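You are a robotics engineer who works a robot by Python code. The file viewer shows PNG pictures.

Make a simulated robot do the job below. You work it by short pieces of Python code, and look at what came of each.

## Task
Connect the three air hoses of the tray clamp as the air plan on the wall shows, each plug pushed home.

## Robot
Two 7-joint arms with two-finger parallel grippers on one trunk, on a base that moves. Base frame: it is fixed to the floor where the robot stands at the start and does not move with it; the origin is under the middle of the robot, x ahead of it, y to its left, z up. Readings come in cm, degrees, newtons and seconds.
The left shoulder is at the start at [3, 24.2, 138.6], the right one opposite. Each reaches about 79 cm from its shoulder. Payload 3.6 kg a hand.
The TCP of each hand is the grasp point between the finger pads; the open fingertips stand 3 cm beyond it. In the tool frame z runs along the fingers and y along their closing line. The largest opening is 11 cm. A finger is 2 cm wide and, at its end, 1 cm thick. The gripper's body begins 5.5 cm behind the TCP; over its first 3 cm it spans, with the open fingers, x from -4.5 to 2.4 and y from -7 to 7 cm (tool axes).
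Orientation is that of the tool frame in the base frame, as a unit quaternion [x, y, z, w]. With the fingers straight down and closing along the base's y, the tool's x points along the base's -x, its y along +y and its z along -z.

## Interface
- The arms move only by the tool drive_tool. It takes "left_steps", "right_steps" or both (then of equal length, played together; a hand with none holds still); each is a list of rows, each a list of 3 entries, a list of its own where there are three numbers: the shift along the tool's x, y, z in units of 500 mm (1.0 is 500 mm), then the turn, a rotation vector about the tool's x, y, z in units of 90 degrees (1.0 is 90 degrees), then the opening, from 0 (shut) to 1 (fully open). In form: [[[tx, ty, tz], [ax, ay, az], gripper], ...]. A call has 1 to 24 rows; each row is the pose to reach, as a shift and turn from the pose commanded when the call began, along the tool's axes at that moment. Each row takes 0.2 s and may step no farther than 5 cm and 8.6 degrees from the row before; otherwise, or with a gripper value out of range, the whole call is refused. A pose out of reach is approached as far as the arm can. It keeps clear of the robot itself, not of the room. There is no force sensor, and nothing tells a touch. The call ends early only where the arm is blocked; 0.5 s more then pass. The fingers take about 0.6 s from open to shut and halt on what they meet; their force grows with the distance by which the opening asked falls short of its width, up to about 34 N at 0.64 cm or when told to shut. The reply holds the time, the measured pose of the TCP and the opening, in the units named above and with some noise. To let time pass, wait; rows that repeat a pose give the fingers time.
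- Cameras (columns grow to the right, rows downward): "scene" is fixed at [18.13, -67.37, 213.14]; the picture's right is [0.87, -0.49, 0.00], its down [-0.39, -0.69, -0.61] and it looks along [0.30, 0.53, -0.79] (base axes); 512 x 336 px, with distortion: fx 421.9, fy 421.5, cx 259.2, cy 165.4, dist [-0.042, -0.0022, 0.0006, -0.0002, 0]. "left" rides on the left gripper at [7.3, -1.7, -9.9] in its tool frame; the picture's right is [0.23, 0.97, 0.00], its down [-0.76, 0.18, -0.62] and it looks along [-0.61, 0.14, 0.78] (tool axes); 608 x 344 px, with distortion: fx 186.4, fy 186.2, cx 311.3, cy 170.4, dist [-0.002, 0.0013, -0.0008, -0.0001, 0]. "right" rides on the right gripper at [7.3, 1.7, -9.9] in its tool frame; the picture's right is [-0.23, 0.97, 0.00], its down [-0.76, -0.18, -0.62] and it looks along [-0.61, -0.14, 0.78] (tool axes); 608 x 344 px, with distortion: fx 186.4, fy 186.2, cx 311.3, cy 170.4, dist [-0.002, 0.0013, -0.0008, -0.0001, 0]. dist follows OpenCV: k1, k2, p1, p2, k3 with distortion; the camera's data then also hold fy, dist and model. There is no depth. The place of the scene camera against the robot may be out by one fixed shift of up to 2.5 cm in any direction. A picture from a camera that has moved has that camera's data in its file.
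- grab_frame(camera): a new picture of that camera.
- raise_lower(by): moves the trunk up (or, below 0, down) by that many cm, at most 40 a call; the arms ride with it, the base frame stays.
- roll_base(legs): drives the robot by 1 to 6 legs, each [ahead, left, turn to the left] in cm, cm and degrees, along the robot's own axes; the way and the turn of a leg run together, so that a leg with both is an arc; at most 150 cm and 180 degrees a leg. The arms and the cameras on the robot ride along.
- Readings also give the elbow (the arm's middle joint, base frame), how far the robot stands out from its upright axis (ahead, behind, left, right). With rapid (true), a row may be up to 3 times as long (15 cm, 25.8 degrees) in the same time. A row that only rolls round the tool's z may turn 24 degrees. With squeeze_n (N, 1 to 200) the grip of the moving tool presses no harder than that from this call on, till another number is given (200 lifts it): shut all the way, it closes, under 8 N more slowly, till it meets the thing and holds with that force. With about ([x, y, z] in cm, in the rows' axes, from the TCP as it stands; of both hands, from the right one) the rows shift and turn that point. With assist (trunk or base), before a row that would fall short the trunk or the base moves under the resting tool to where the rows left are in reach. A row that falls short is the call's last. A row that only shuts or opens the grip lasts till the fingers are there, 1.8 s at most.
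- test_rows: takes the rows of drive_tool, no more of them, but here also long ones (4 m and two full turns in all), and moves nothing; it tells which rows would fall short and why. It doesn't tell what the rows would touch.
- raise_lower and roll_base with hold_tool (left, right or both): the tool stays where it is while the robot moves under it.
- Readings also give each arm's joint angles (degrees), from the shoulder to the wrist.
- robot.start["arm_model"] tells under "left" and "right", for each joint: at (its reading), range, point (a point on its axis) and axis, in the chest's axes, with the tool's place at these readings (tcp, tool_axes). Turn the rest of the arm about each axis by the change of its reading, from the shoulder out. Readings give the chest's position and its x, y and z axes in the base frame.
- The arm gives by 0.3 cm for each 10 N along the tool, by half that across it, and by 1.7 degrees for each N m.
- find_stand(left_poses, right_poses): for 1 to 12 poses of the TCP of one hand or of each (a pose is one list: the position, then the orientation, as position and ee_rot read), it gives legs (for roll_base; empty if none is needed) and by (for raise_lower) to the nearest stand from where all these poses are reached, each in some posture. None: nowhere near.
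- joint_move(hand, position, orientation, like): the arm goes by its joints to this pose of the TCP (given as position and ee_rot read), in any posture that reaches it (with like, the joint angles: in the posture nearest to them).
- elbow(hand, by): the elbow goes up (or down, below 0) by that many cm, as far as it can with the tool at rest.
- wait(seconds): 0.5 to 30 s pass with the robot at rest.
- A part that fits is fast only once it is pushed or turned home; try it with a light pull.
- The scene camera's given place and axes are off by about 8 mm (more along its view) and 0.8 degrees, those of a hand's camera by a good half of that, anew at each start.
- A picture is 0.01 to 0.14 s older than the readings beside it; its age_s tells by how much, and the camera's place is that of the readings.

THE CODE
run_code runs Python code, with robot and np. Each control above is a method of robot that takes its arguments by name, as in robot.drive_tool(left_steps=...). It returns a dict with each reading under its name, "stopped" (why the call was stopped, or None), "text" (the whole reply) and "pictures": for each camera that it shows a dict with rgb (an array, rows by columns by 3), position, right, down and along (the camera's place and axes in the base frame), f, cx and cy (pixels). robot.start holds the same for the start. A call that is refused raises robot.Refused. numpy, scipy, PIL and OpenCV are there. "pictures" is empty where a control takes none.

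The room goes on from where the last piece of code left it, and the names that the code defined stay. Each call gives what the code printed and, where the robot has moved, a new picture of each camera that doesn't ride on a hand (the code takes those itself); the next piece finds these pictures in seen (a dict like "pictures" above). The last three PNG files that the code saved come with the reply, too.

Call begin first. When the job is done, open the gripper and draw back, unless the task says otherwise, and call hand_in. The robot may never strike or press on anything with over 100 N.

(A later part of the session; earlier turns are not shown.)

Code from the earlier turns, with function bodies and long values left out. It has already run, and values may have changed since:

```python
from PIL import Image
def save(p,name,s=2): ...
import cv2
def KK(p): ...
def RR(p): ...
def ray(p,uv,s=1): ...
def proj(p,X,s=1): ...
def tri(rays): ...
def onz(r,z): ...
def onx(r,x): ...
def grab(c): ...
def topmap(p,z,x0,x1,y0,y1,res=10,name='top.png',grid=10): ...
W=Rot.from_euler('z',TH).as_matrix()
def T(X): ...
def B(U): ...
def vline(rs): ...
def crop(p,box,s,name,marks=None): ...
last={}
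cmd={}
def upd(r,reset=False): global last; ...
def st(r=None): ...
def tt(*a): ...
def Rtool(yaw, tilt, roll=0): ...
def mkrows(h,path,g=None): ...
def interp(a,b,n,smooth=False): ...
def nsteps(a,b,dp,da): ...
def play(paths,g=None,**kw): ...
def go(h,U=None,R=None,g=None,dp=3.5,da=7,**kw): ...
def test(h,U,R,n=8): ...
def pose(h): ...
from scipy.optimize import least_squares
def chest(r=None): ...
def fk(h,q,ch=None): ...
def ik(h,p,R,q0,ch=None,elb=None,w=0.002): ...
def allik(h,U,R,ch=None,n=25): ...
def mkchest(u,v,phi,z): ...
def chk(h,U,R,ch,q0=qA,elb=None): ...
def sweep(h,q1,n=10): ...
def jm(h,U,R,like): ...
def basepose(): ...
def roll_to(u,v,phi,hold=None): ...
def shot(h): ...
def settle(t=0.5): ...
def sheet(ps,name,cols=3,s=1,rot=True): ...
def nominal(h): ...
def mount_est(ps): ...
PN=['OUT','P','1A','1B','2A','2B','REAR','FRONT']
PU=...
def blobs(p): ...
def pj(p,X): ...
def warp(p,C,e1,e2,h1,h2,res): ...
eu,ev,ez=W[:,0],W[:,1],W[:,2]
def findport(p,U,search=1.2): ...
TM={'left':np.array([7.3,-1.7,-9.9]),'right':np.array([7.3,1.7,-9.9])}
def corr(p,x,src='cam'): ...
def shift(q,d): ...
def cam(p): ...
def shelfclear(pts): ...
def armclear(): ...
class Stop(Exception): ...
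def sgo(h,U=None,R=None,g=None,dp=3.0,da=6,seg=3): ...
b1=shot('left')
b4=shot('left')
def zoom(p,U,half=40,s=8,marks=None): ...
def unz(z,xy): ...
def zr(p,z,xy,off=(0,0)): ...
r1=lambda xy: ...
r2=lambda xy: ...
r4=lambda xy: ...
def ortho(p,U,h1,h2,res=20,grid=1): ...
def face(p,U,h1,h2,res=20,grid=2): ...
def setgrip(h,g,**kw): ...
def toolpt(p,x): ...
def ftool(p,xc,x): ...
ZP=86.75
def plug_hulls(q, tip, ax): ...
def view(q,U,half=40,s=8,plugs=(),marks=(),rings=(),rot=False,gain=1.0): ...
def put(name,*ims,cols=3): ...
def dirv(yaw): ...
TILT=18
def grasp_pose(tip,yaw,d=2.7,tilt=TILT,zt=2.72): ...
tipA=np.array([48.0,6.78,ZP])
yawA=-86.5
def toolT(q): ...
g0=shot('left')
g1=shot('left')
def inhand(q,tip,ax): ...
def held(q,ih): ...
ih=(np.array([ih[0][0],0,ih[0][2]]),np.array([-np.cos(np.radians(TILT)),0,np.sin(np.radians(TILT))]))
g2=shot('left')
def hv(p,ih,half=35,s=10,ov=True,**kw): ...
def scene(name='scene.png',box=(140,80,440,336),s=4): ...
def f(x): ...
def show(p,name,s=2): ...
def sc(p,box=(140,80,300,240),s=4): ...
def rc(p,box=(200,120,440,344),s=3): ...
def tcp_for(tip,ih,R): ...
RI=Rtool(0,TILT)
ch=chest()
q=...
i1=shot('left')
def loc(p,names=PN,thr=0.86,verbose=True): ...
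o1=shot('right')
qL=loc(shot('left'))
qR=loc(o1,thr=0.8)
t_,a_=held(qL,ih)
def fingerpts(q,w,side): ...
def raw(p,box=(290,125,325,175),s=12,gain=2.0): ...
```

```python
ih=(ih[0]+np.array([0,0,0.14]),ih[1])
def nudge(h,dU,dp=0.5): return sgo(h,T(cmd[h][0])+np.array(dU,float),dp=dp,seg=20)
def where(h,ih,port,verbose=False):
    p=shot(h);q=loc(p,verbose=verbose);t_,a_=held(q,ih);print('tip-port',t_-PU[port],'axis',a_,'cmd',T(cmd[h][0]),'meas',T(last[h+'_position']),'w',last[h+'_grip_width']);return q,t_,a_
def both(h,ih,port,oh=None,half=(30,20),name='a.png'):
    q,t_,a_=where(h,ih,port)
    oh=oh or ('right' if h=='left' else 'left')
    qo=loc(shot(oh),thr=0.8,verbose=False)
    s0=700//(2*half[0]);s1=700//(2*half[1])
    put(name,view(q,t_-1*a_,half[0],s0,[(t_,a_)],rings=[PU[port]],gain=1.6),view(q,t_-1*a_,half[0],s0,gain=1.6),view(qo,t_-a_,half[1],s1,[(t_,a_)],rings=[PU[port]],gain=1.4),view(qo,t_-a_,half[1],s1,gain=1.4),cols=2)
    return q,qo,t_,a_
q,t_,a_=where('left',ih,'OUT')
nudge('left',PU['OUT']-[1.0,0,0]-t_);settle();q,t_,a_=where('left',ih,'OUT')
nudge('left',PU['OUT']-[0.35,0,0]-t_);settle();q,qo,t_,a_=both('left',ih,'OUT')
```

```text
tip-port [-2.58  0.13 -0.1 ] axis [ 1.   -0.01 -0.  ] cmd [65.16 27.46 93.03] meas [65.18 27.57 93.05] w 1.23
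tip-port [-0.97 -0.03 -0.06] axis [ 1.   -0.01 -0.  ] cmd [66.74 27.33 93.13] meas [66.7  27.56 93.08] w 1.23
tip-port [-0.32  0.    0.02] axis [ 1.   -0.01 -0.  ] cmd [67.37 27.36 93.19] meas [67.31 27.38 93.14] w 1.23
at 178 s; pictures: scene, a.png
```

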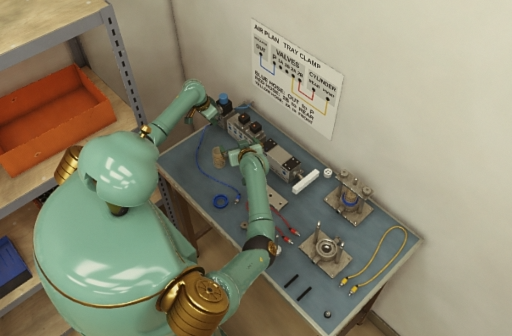

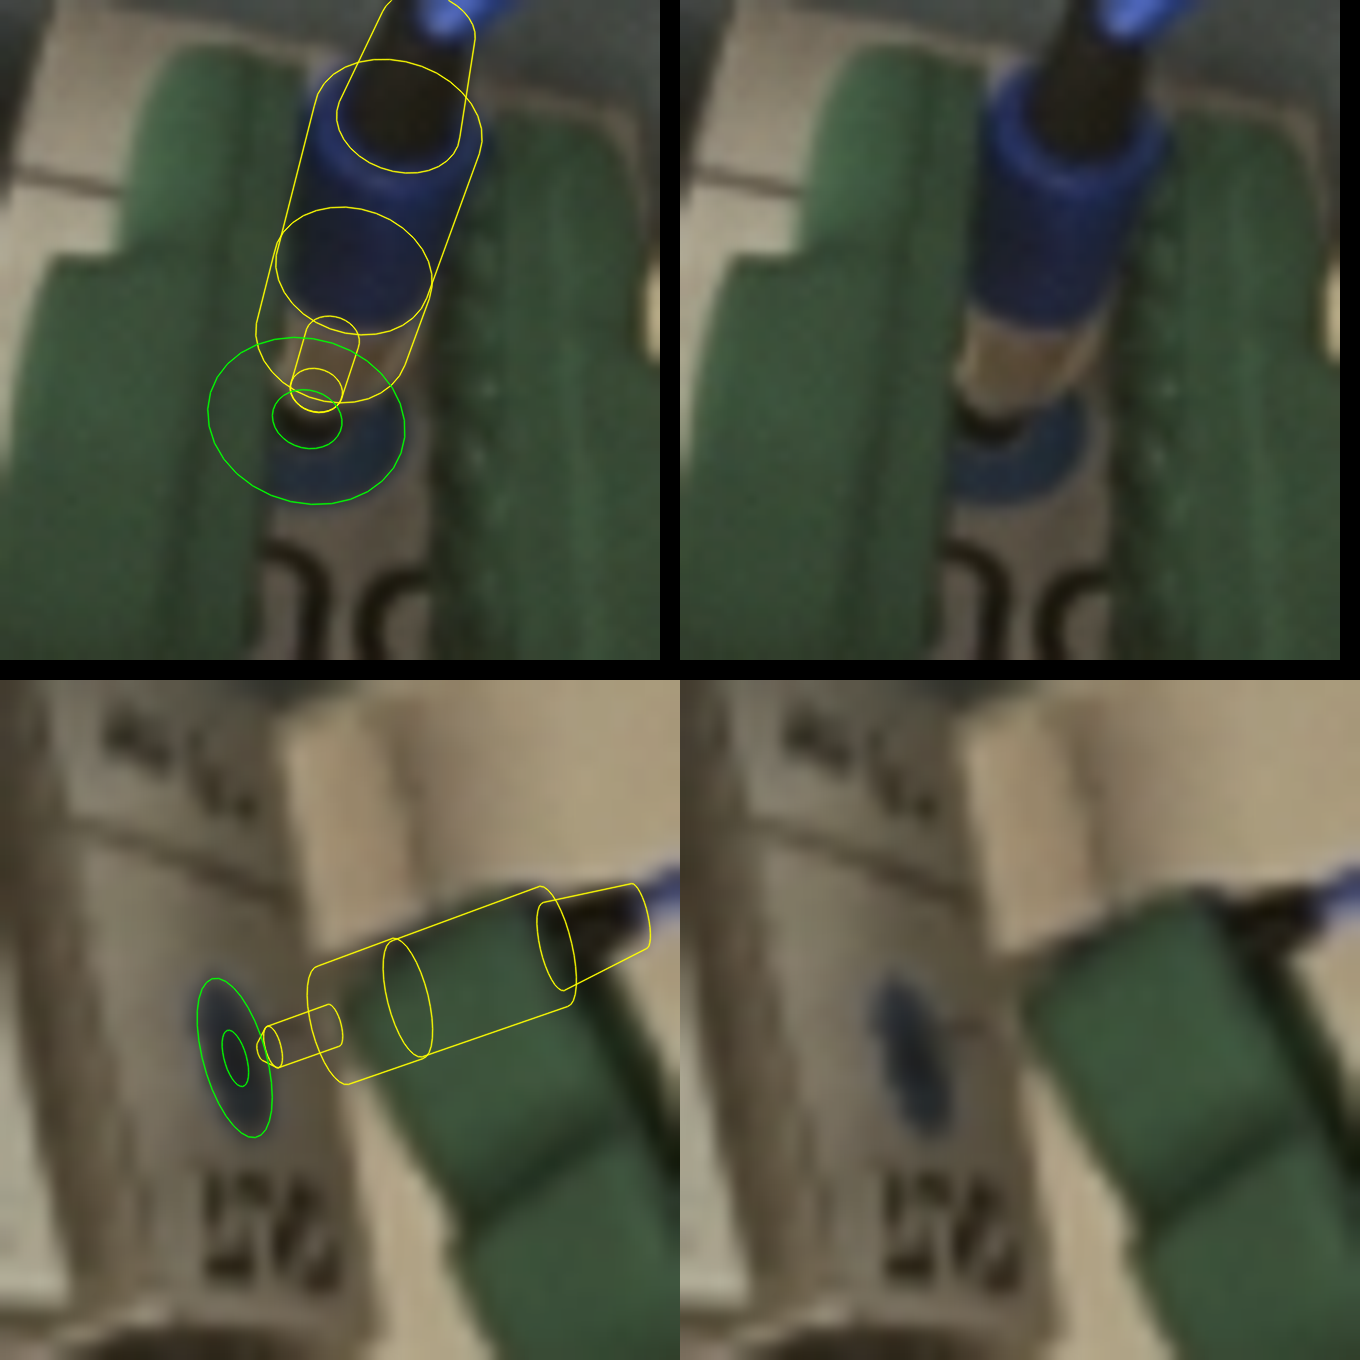

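```python
nudge('left',[0.3,0,0.03],dp=0.15);settle();q,t_,a_=where('left',ih,'OUT')
nudge('left',[0.3,0,0.0],dp=0.15);settle();q,t_,a_=where('left',ih,'OUT')
nudge('left',[0.25,0,0.0],dp=0.15);settle();q,qo,t_,a_=both('left',ih,'OUT')
put('b.png',raw(i1),raw(q))
```

```text
tip-port [-0.05  0.01  0.06] axis [ 1.   -0.01 -0.  ] cmd [67.67 27.36 93.22] meas [67.63 27.52 93.24] w 1.23
tip-port [0.13 0.   0.04] axis [ 1.   -0.01 -0.  ] cmd [67.97 27.36 93.22] meas [67.8  27.51 93.11] w 1.23
tip-port [0.24 0.01 0.05] axis [ 1.   -0.01 -0.01] cmd [68.22 27.36 93.22] meas [67.87 27.39 93.24] w 1.23
at 182 s; pictures: scene, a.png, b.png
```

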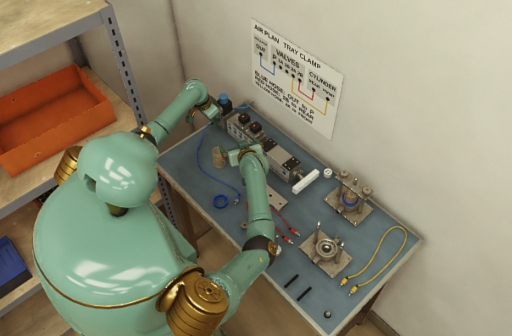

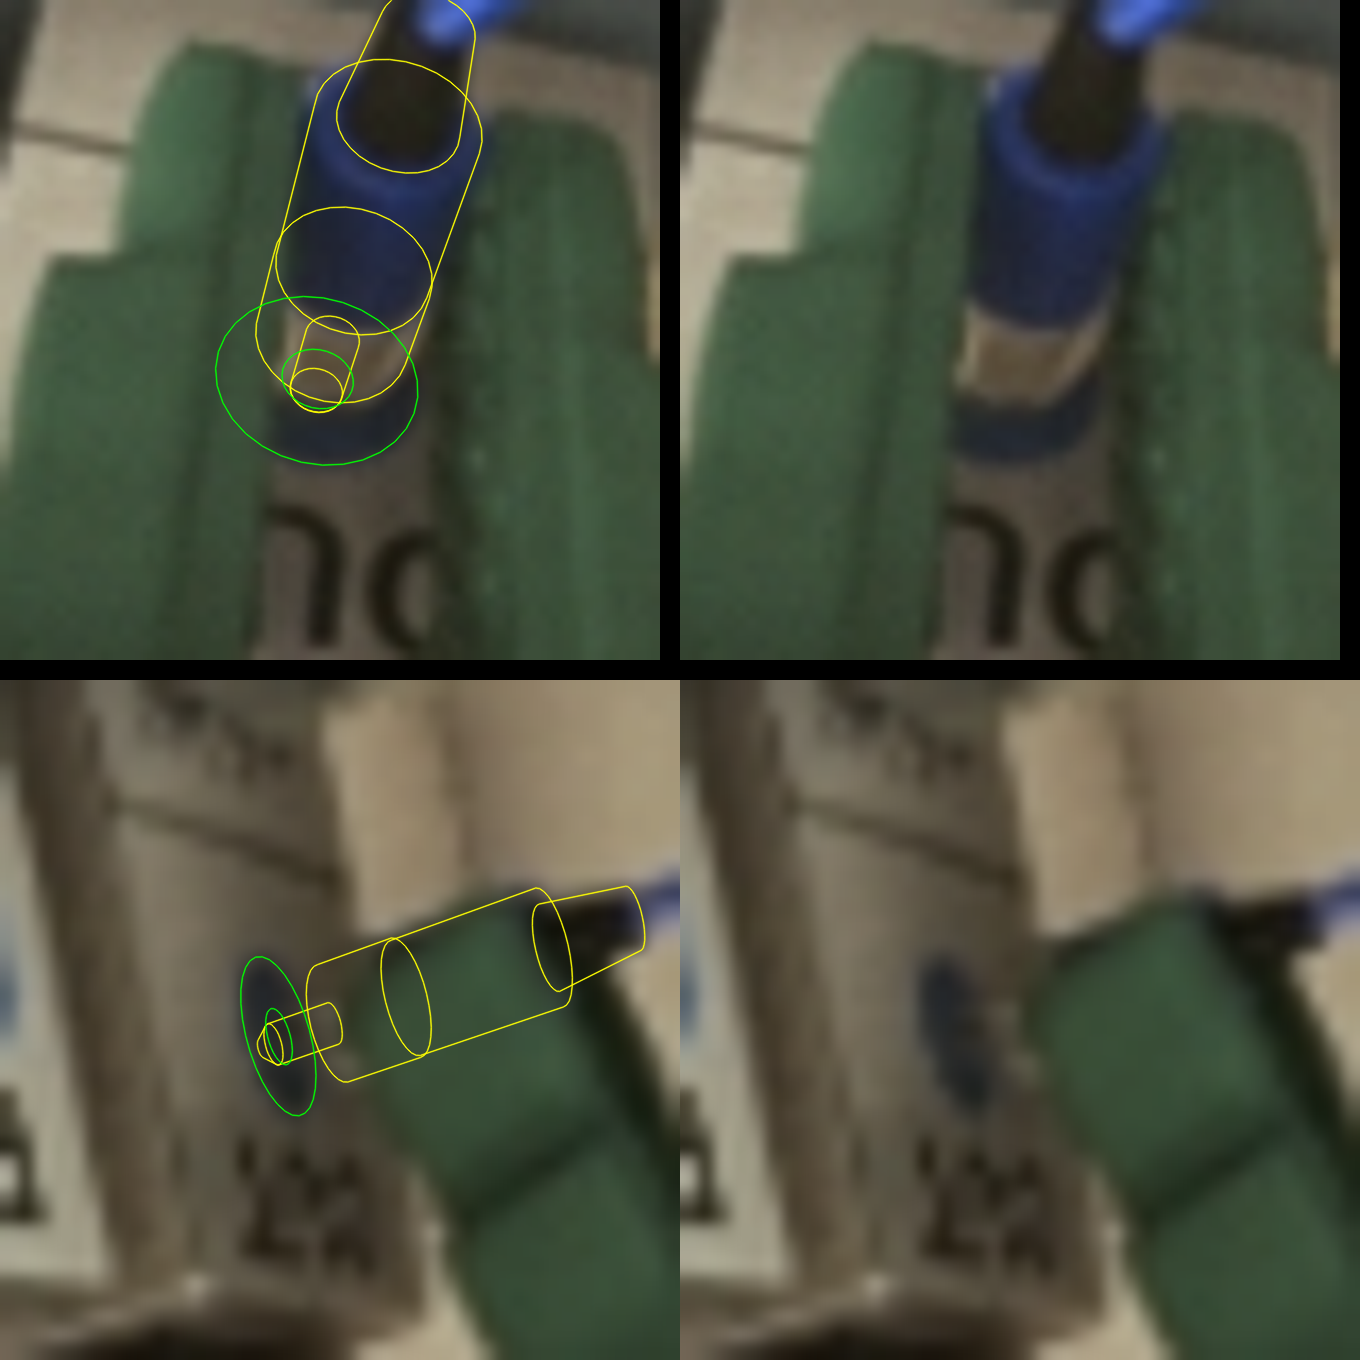

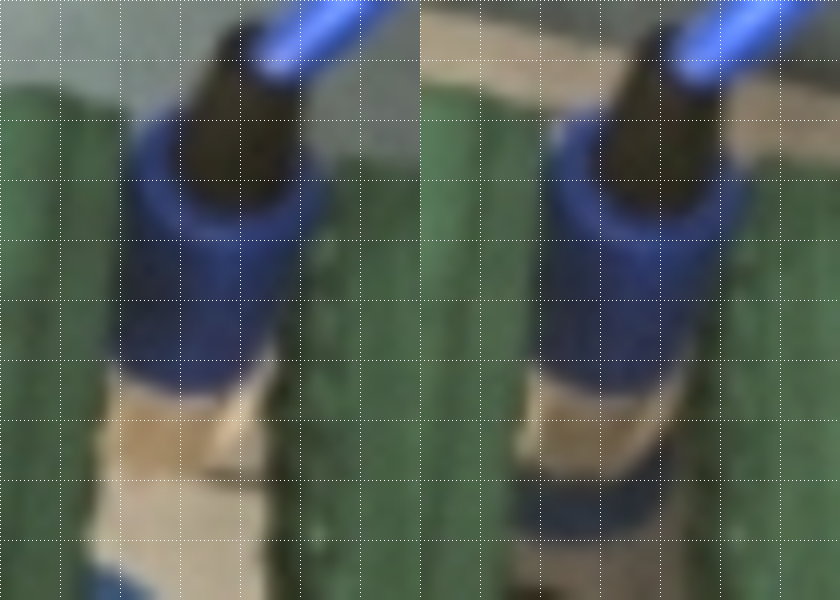

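```python
U0=np.array([67.72,27.36,93.18])  # cmd for tip at the face, centred by model
def probe(h,U0,port,dv,dz,depth=0.35):
    sgo(h,U0+[-0.35,dv,dz],dp=0.5,seg=20)
    sgo(h,U0+[depth,dv,dz],dp=0.2,seg=20);settle()
    q=loc(shot(h),verbose=False);t_,a_=held(q,ih);print('dv,dz',dv,dz,'tip-port',t_-PU[port])
    sgo(h,U0+[-0.35,dv,dz],dp=0.5,seg=20)
    return q
nudge('left',[-0.85,0,0]);
pr=[probe('left',U0,'OUT',0,dz) for dz in(0.12,0.24,-0.1,0.8)]
settle();q,t_,a_=where('left',ih,'OUT')
put('b.png',raw(i1),*[raw(x) for x in pr],raw(q),cols=3)
```

```text
dv,dz 0 0.12 tip-port [0.21 0.   0.09]
dv,dz 0 0.24 tip-port [ 0.18 -0.01  0.21]
dv,dz 0 -0.1 tip-port [-0.02  0.06 -0.16]
dv,dz 0 0.8 tip-port [-0.01 -0.02  0.76]
tip-port [-0.34  0.02  0.87] axis [ 1. -0. -0.] cmd [67.37 27.36 93.98] meas [67.3  27.47 94.11] w 1.17
at 195 s; pictures: scene, b.png
```

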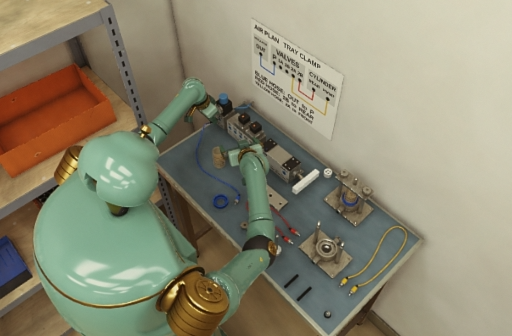

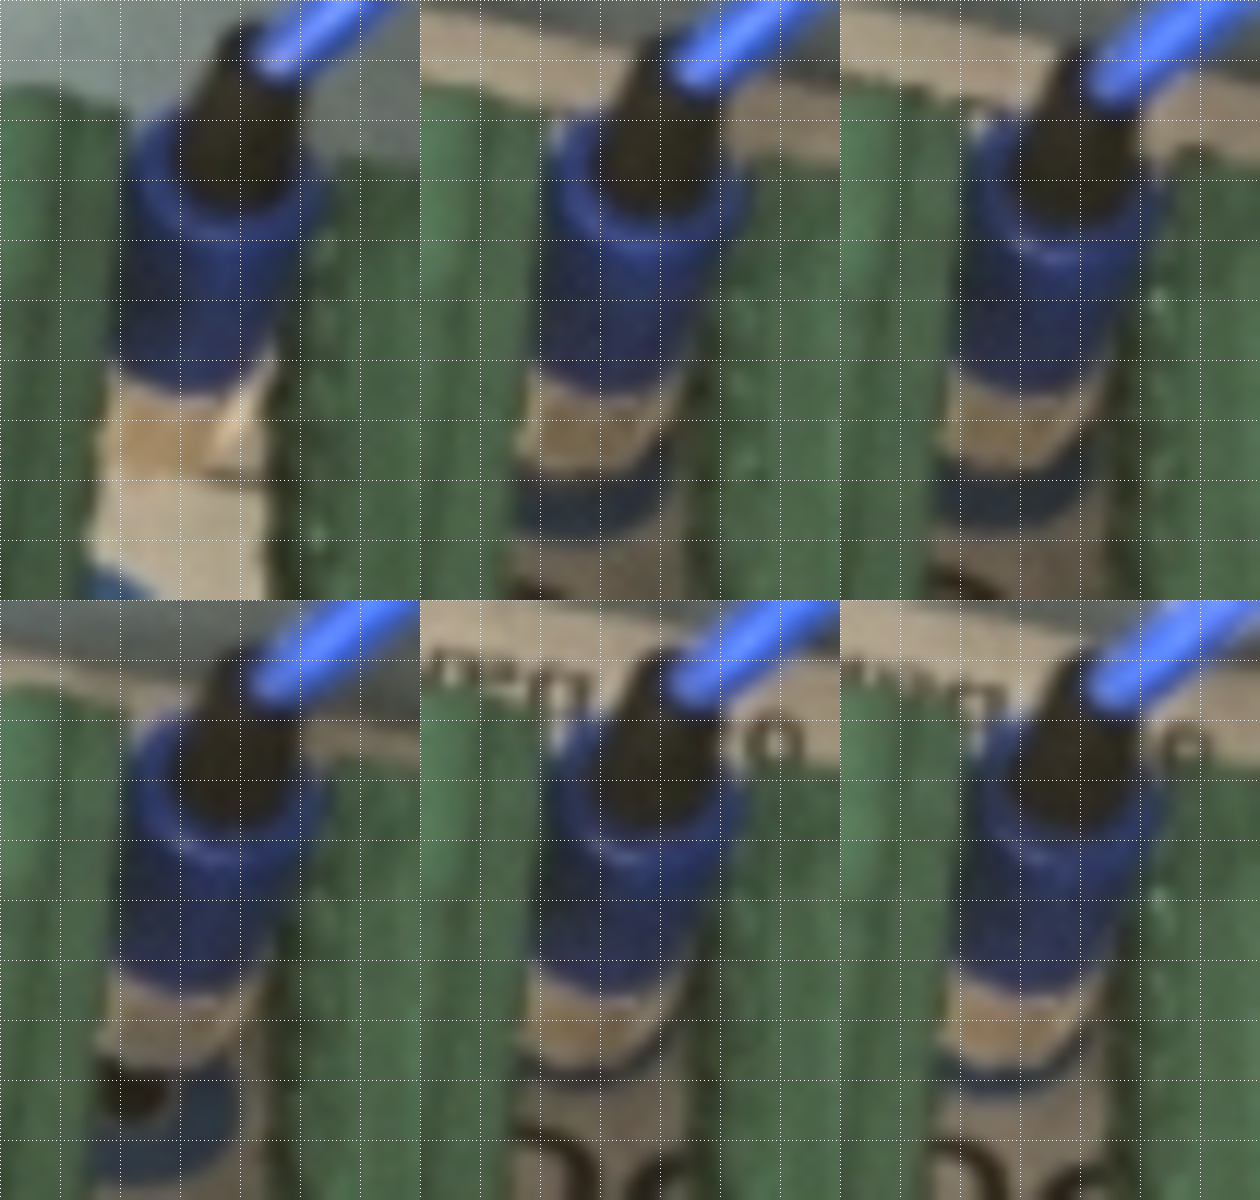

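```python
sgo('left',[63,26.5,93],dp=1.0)
sgo('left',[62,25.5,89.45],Rtool(0,21),dp=0.7);settle()
setgrip('left',0.16); setgrip('left',0.27); settle(1)
sgo('left',[61.5,25.5,92],Rtool(0,12),dp=1.0);settle()
p=shot('left');q=loc(p);show(p,'left.png');st()
def orthoq(q,U,h1,h2,res=20,grid=1,gain=1.0):
    im,A,Bq=warp(q,B(U),-ev,-eu,h1,h2,res); im=np.clip(im*gain,0,255).astype(np.uint8).copy()
    for v in np.arange(np.ceil((U[1]-h1)/grid)*grid,U[1]+h1,grid):
        c=int(round((U[1]-v+h1)*res));cv2.putText(im,'%g'%v,(c-6,12),0,0.35,(255,255,0),1)
        for u in np.arange(np.ceil((U[0]-h2)/grid)*grid,U[0]+h2,grid): cv2.circle(im,(c,int(round((U[0]-u+h2)*res))),1,(255,255,0),-1)
    for u in np.arange(np.ceil((U[0]-h2)/grid)*grid,U[0]+h2,grid):
        c=int(round((U[0]-u+h2)*res));cv2.putText(im,'%g'%u,(2,c+4),0,0.35,(255,255,0),1)
    return im
put('a.png',orthoq(q,[63,25.5,ZP],5,5,70,gain=1.5))
```

```text
loc left ['2B', 'REAR'] [ 0.02  0.12  0.   -0.04 -0.01  0.05] cost 1.5
t 202.9 stopped None base [11.85, -14.43, 13.5] chest [14.3, -13.94, 128.62]
left T [61.28 25.66 92.05] z [ 0.21 -0.   -0.98] x [-0.98  0.   -0.21] w 2.98 elb [ 29.39  20.19 105.53] [34.7, 23.6, 2.8, 73.1, 59.8, -115.1, 28.5]
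right T [ 61.75   3.83 101.02] z [ 0.36  0.8  -0.47] x [-0.19 -0.43 -0.88] w 10.95 elb [ 36.26 -33.49 109.38] [52.6, -9.2, -57.2, 59.8, 64.3, -41.4, -10.5]
at 203 s; pictures: scene, left.png, a.png
```

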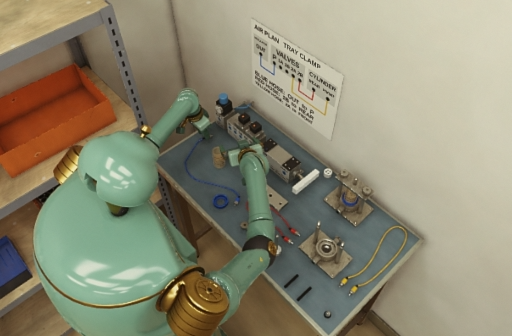

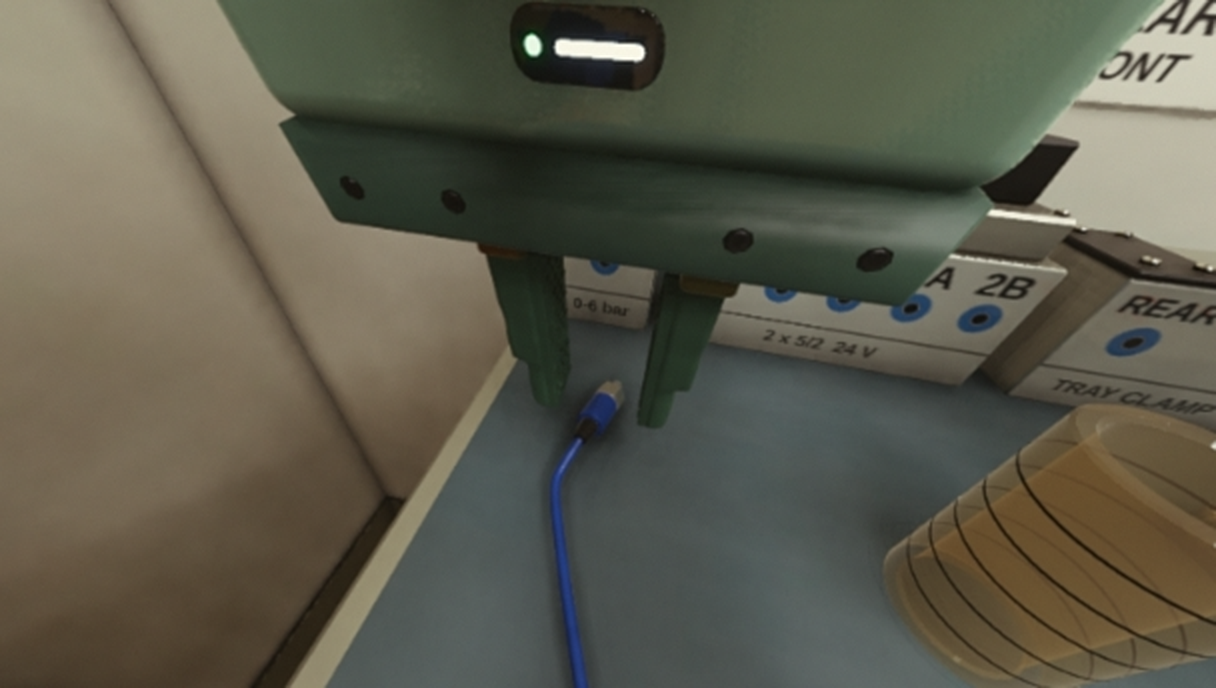

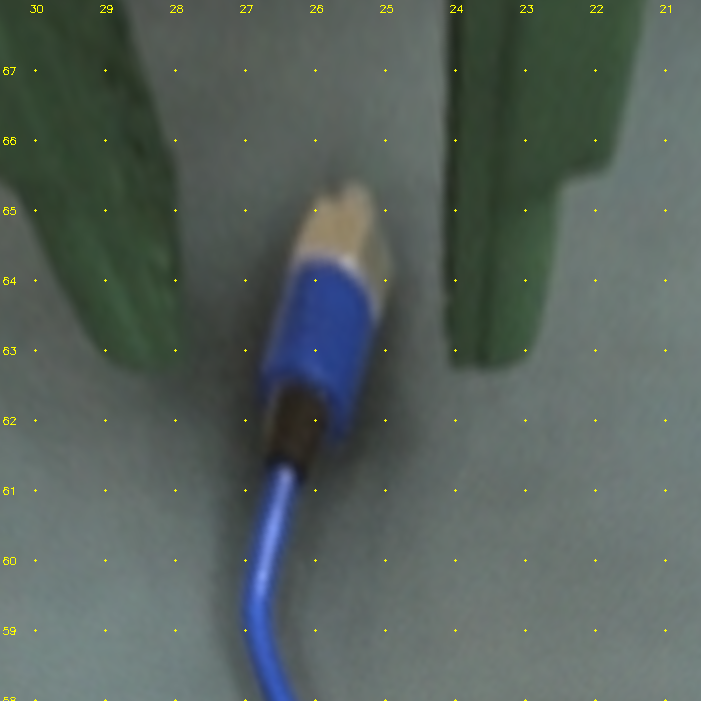

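```python
from scipy.optimize import minimize
qa=q
sgo('right',[56,-8,106],Rtool(60,55))
sgo('left',[62,27,96],Rtool(20,12));sgo('left',[65,28,95.5],Rtool(60,12));settle();qb=cam(shot('left'));print(armclear())
PROF=[(0.0,0.10,0.15,0.22),(0.15,0.22,0.9,0.22),(0.9,0.66,1.8,0.66),(1.8,0.64,3.5,0.64),(3.5,0.45,4.45,0.33)]
def colourness(rgb,col):
    a=rgb.astype(np.float32);r_,g_,b_=a[...,0],a[...,1],a[...,2];m=a.mean(2)+15
    if col=='blue': return (b_-0.5*(r_+g_)-0.0)/m
    if col=='red': return (r_-0.5*(b_+g_))/m
    return (0.5*(r_+g_)-b_)/m
def axv(yaw,pitch):
    y,p_=np.radians([yaw,pitch]);return np.array([np.cos(y)*np.cos(p_),np.sin(y)*np.cos(p_),np.sin(p_)])
def render(q,tip,ax,box,ss=4):
    x0,y0,x1,y1=box;im=np.zeros(((y1-y0)*ss,(x1-x0)*ss),np.uint8)
    hs=plug_hulls(q,tip,ax); dcam=-(T(q['position'])-tip)@ax
    mids=[np.clip(dcam,a,b) for a,_,b,_ in PROF]
    for i in np.argsort([-abs(m_-dcam) for m_ in mids]):
        pts=cv2.convexHull(np.round(((hs[i]-[x0,y0]+0.5)*ss-0.5)*16).astype(np.int32))
        cv2.fillConvexPoly(im,pts,255 if i==3 else 0,cv2.LINE_AA,4)
    return cv2.GaussianBlur(cv2.resize(im.astype(np.float32)/255,(x1-x0,y1-y0),interpolation=cv2.INTER_AREA),(0,0),1.0)
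def fitplug(qs,col,tip,yaw,pitch=0,zs=0.03,ps=2.0,z0=ZP):
    c=np.array(tip,float)-2.65*axv(yaw,pitch); x=np.r_[c,yaw,pitch]
    for it in range(2):
        ax=axv(*x[3:]);tp=x[:3]+2.65*ax;D=[]
        for q in qs:
            hs=plug_hulls(q,tp,ax);h_=hs[3];lo=np.maximum(np.floor(h_.min(0)-7),0).astype(int);hi=np.minimum(np.ceil(h_.max(0)+8),[608,344]).astype(int)
            box=(lo[0],lo[1],hi[0],hi[1]);m=np.zeros((hi[1]-lo[1],hi[0]-lo[0]),np.uint8)
            cv2.fillConvexPoly(m,cv2.convexHull(np.round(h_-lo).astype(np.int32)),1);m=cv2.dilate(m,np.ones((9,9) if it==0 else (7,7),np.uint8))
            e=pj(q,B(tp-4.7*ax))-lo;cv2.circle(m,(int(e[0]),int(e[1])),5,0,-1)
            cm=colourness(q['rgb'],col)[lo[1]:hi[1],lo[0]:hi[0]];top=np.percentile(cm[m>0],75);bg=np.percentile(cm[m>0],25)
            D.append((q,box,m>0,np.clip((cm-bg)/(top-bg),0,1)))
        def f(x):
            ax=axv(*x[3:]);tp=x[:3]+2.65*ax
            return np.concatenate([(render(q,tp,ax,box)-cm)[m]/0.4 for q,box,m,cm in D]+[[(x[2]-z0)/zs,x[4]/ps]])
        def jac(x):
            hh=np.array([.03,.03,.03,1.5,1.5]);return np.array([(f(x+hh*e)-f(x-hh*e))/(2*hh@e) for e in np.eye(5)]).T
        x=least_squares(f,x,jac,max_nfev=20).x
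    ax=axv(*x[3:]);tp=x[:3]+2.65*ax
    print('fit tip',tp,'centre',x[:3],'yaw %.1f pitch %.1f'%tuple(x[3:]));return tp,x[3],x[4]
fitplug([cam(b1)],'blue',tipA,yawA);fitplug([cam(b4)],'blue',tipA,yawA);fitplug([cam(g0)],'blue',tipA,yawA)
fitplug([qa],'blue',[65.3,25.4,ZP],-13);fitplug([qb],'blue',[65.3,25.4,ZP],-13)
tp,yw,pt=fitplug([qa,qb],'blue',[65.3,25.4,ZP],-13,zs=0.3,ps=10)
pl=[(tp,axv(yw,pt))];c=tp-2.3*pl[0][1]
put('a.png',view(qa,c,35,10,pl,gain=1.4),view(qa,c,35,10,gain=1.4),view(qb,c,35,10,pl,gain=1.4),view(qb,c,35,10,gain=1.4),cols=2)
```

```text
15.111146088025148
fit tip [47.91  6.86 86.88] centre [47.81  9.51 86.75] yaw -87.8 pitch 2.9
fit tip [47.87  6.74 86.74] centre [47.68  9.38 86.76] yaw -86.1 pitch -0.3
fit tip [47.87  6.85 86.71] centre [47.78  9.5  86.74] yaw -88.0 pitch -0.7
fit tip [65.4  25.23 86.61] centre [62.85 25.97 86.75] yaw -16.1 pitch -3.1
fit tip [65.45 25.2  86.73] centre [62.9  25.92 86.75] yaw -15.9 pitch -0.4
fit tip [65.43 25.24 86.53] centre [62.88 25.96 86.71] yaw -15.8 pitch -3.7
at 209 s; pictures: scene, a.png
```

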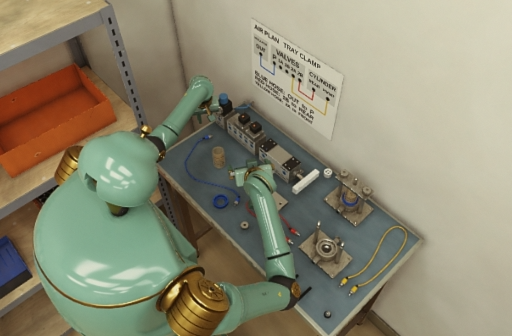

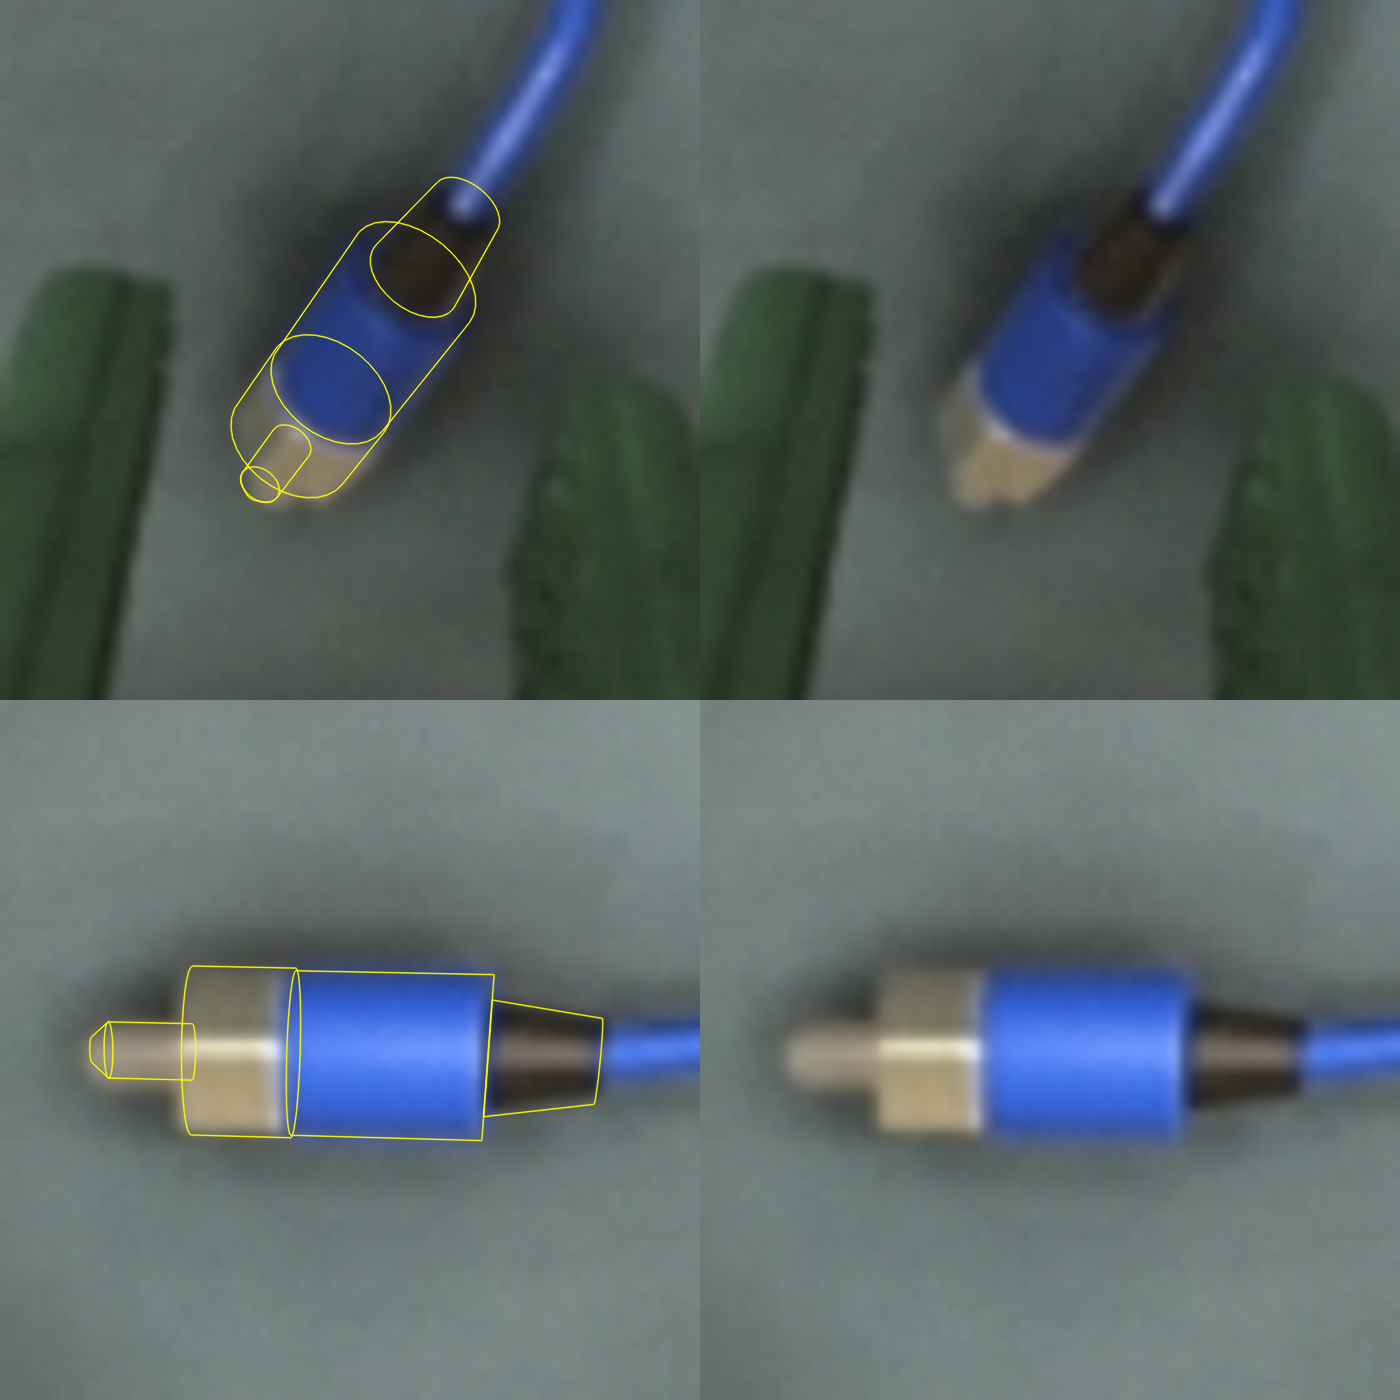

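```python
PROF=[(0.0,0.12,0.15,0.25),(0.15,0.25,0.88,0.25),(0.88,0.66,1.75,0.66),(1.75,0.64,3.5,0.64),(3.5,0.44,4.45,0.33)]
TILT=12
tp,yw,pt=fitplug([qa,qb],'blue',[65.3,25.4,ZP],-15,zs=0.3,ps=0.1)
U,R=grasp_pose([tp[0],tp[1],ZP],yw,2.65,TILT,2.55);print(U)
sgo('left',[63,27,95],Rtool(20,12));sgo('left',U+[0,0,2],R);settle()
q=cam(shot('left'));tp,yw,pt=fitplug([q],'blue',tp,yw,ps=0.1)
U,R=grasp_pose([tp[0],tp[1],ZP],yw,2.65,TILT,2.55);off=T(cmd['left'][0])-toolT(q)[0];print('off',off)
for dz in(0.5,0.2,0.05,-0.1,-0.25):
    sgo('left',U+[off[0],off[1],dz],R,dp=0.7);settle();q=cam(shot('left'));print(dz,T(cmd['left'][0]),toolT(q)[0],T(last['left_position']),pj(q,B(tp)))
g0=q;tp0=fitplug([q],'blue',tp,yw,ps=0.1)
put('a.png',view(q,tp-2*dirv(yw),35,10,[(tp0[0],dirv(tp0[1]))],gain=1.4),view(q,tp-2*dirv(yw),35,10,gain=1.4))
```

```text
fit tip [65.43 25.2  86.7 ] centre [62.89 25.96 86.7 ] yaw -16.6 pitch -0.0
[62.38 26.11 89.24]
fit tip [65.44 25.11 86.73] centre [62.88 25.8  86.74] yaw -15.2 pitch -0.0
off [ 0.1  -0.04 -0.01]
0.5 [62.47 25.9  89.74] [62.29 26.05 89.73] [62.46 26.04 89.78] [299.86 165.43]
0.2 [62.47 25.9  89.44] [62.35 25.99 89.46] [62.49 26.02 89.58] [300.1  167.29]
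0.05 [62.47 25.9  89.29] [62.26 25.99 89.36] [62.51 25.96 89.29] [300.2  168.78]
-0.1 [62.47 25.9  89.14] [62.27 25.94 89.1 ] [62.42 26.03 89.17] [300.52 170.94]
-0.25 [62.47 25.9  88.99] [62.28 25.94 89.06] [62.43 26.04 89.14] [300.37 171.16]
fit tip [65.32 25.04 86.73] centre [62.78 25.8  86.73] yaw -16.6 pitch -0.0
at 220 s; pictures: scene, a.png
```

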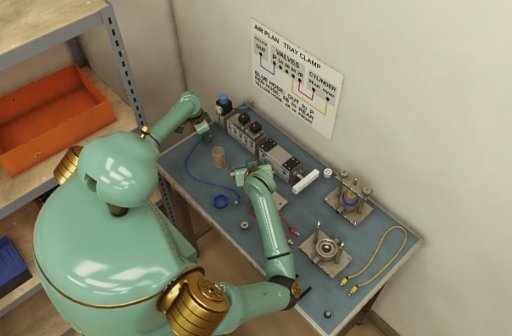

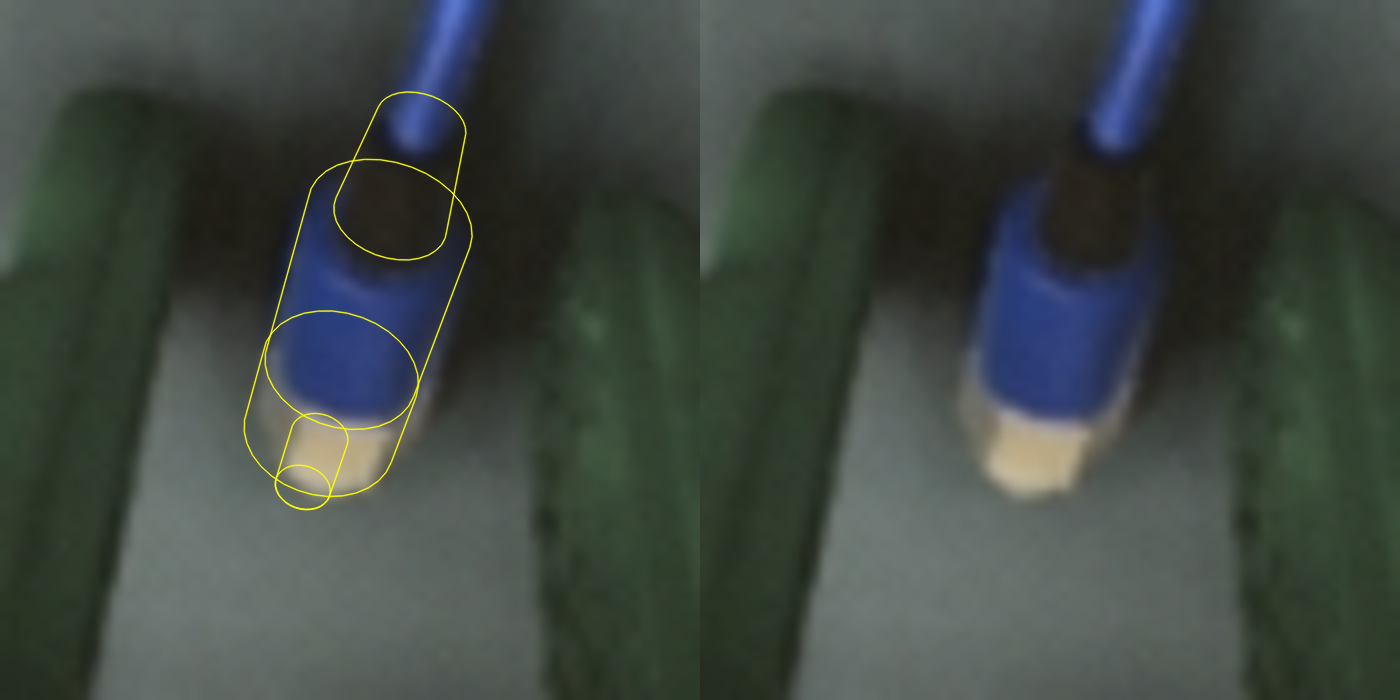

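```python
nudge('left',[0,0,0.08]);settle();g0=cam(shot('left'))
print(setgrip('left',0.0));settle();g1=cam(shot('left'))
nudge('left',[0,0,2.5],dp=0.8);settle();g2=cam(shot('left'));print(last['left_grip_width'])
ih=inhand(g0,tp0[0],dirv(tp0[1]));print(ih)
ih=(np.array([ih[0][0],0,ih[0][2]]),np.array([-np.cos(np.radians(TILT)),0,np.sin(np.radians(TILT))]))
bx=(290,128,325,180)
put('b.png',raw(g0,bx),raw(g1,bx),raw(g2,bx))
RI=Rtool(0,TILT)
sgo('left',tcp_for(PU['OUT']-[3.0,0,0],ih,RI),RI,dp=1.0,da=3)
sgo('right',[62,4,101],Rtool(66,62)); settle()
q,qo,t_,a_=both('left',ih,'OUT')
```

```text
1.28
1.28
(array([-2.61, -0.07,  2.94]), array([-0.98, -0.02,  0.2 ]))
tip-port [-3.14  0.14  0.05] axis [ 1.   -0.01 -0.  ] cmd [64.88 27.46 92.77] meas [64.82 27.54 92.77] w 1.28
at 228 s; pictures: scene, b.png, a.png
```

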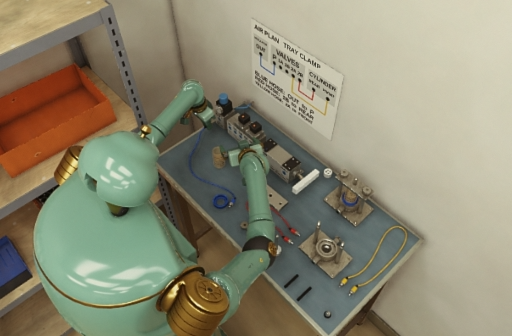

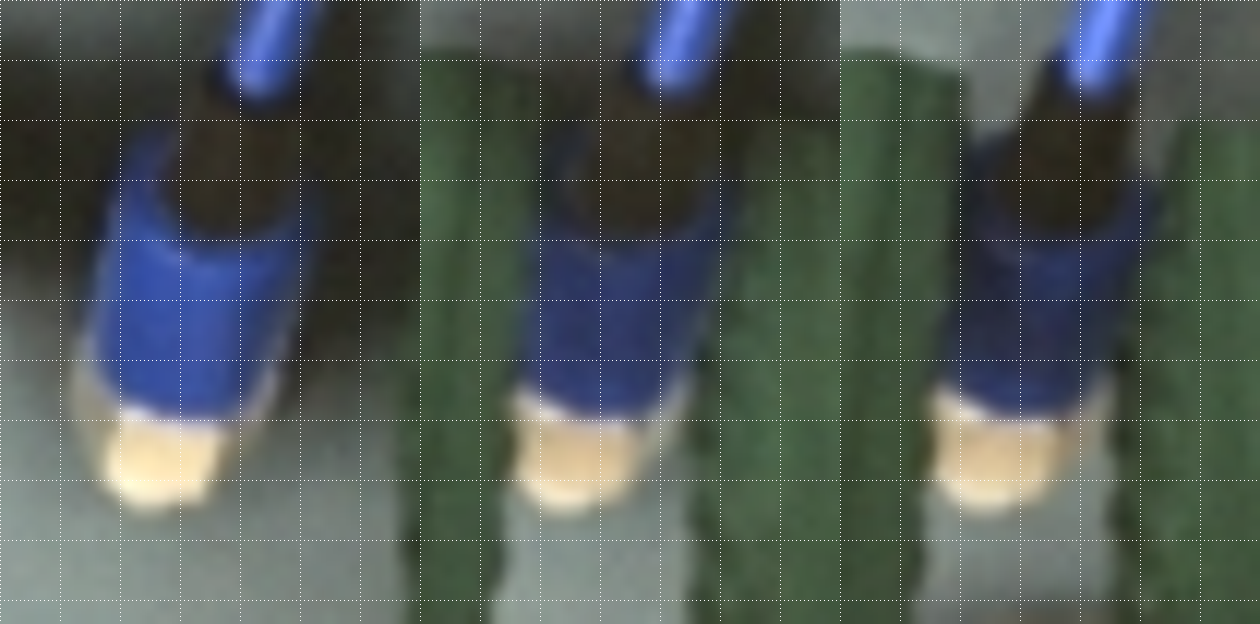

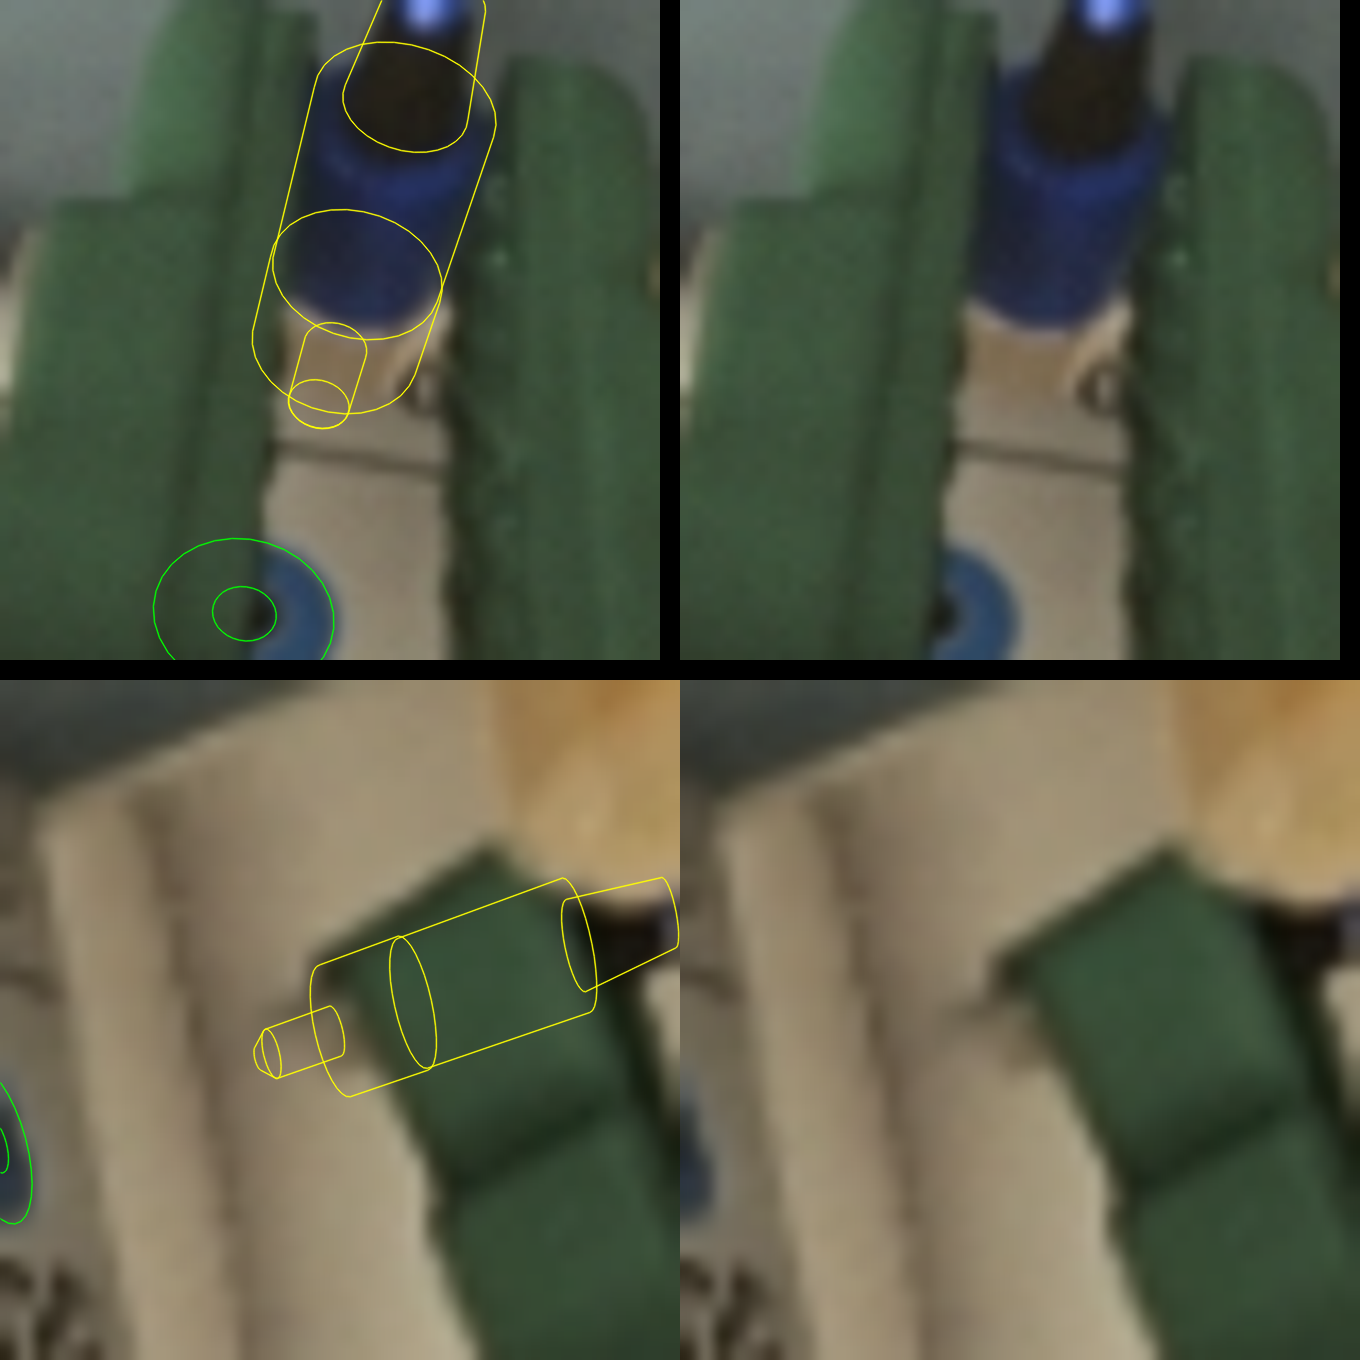

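```python
ZT=86.0;ZP=86.65
def mkih(cx,cz,ang,cy=0.0):
    a=np.array([-np.cos(np.radians(ang)),0,np.sin(np.radians(ang))]);return (np.array([cx,cy,cz])+2.65*a,a)
ih=mkih(-0.02,2.42,16,0.02);RI=Rtool(0.4,16)
sgo('left',tcp_for(PU['OUT']-[1.5,0,0],ih,RI),RI,dp=1.0,da=3);settle()
q,t_,a_=where('left',ih,'OUT')
nudge('left',PU['OUT']-[0.8,0,0]-t_);settle();q,t_,a_=where('left',ih,'OUT')
nudge('left',PU['OUT']-[0.35,0,0]-t_);settle();q,qo,t_,a_=both('left',ih,'OUT')
```

```text
tip-port [-1.6   0.08  0.06] axis [ 1.  0. -0.] cmd [66.2  27.42 92.76] meas [66.08 27.39 92.85] w 1.28
tip-port [-0.87  0.04  0.  ] axis [ 1.  0. -0.] cmd [67.   27.34 92.7 ] meas [66.85 27.44 92.79] w 1.28
tip-port [-0.29 -0.01 -0.02] axis [ 1.  0. -0.] cmd [67.52 27.3  92.7 ] meas [67.48 27.32 92.81] w 1.28
at 232 s; pictures: scene, a.png
```

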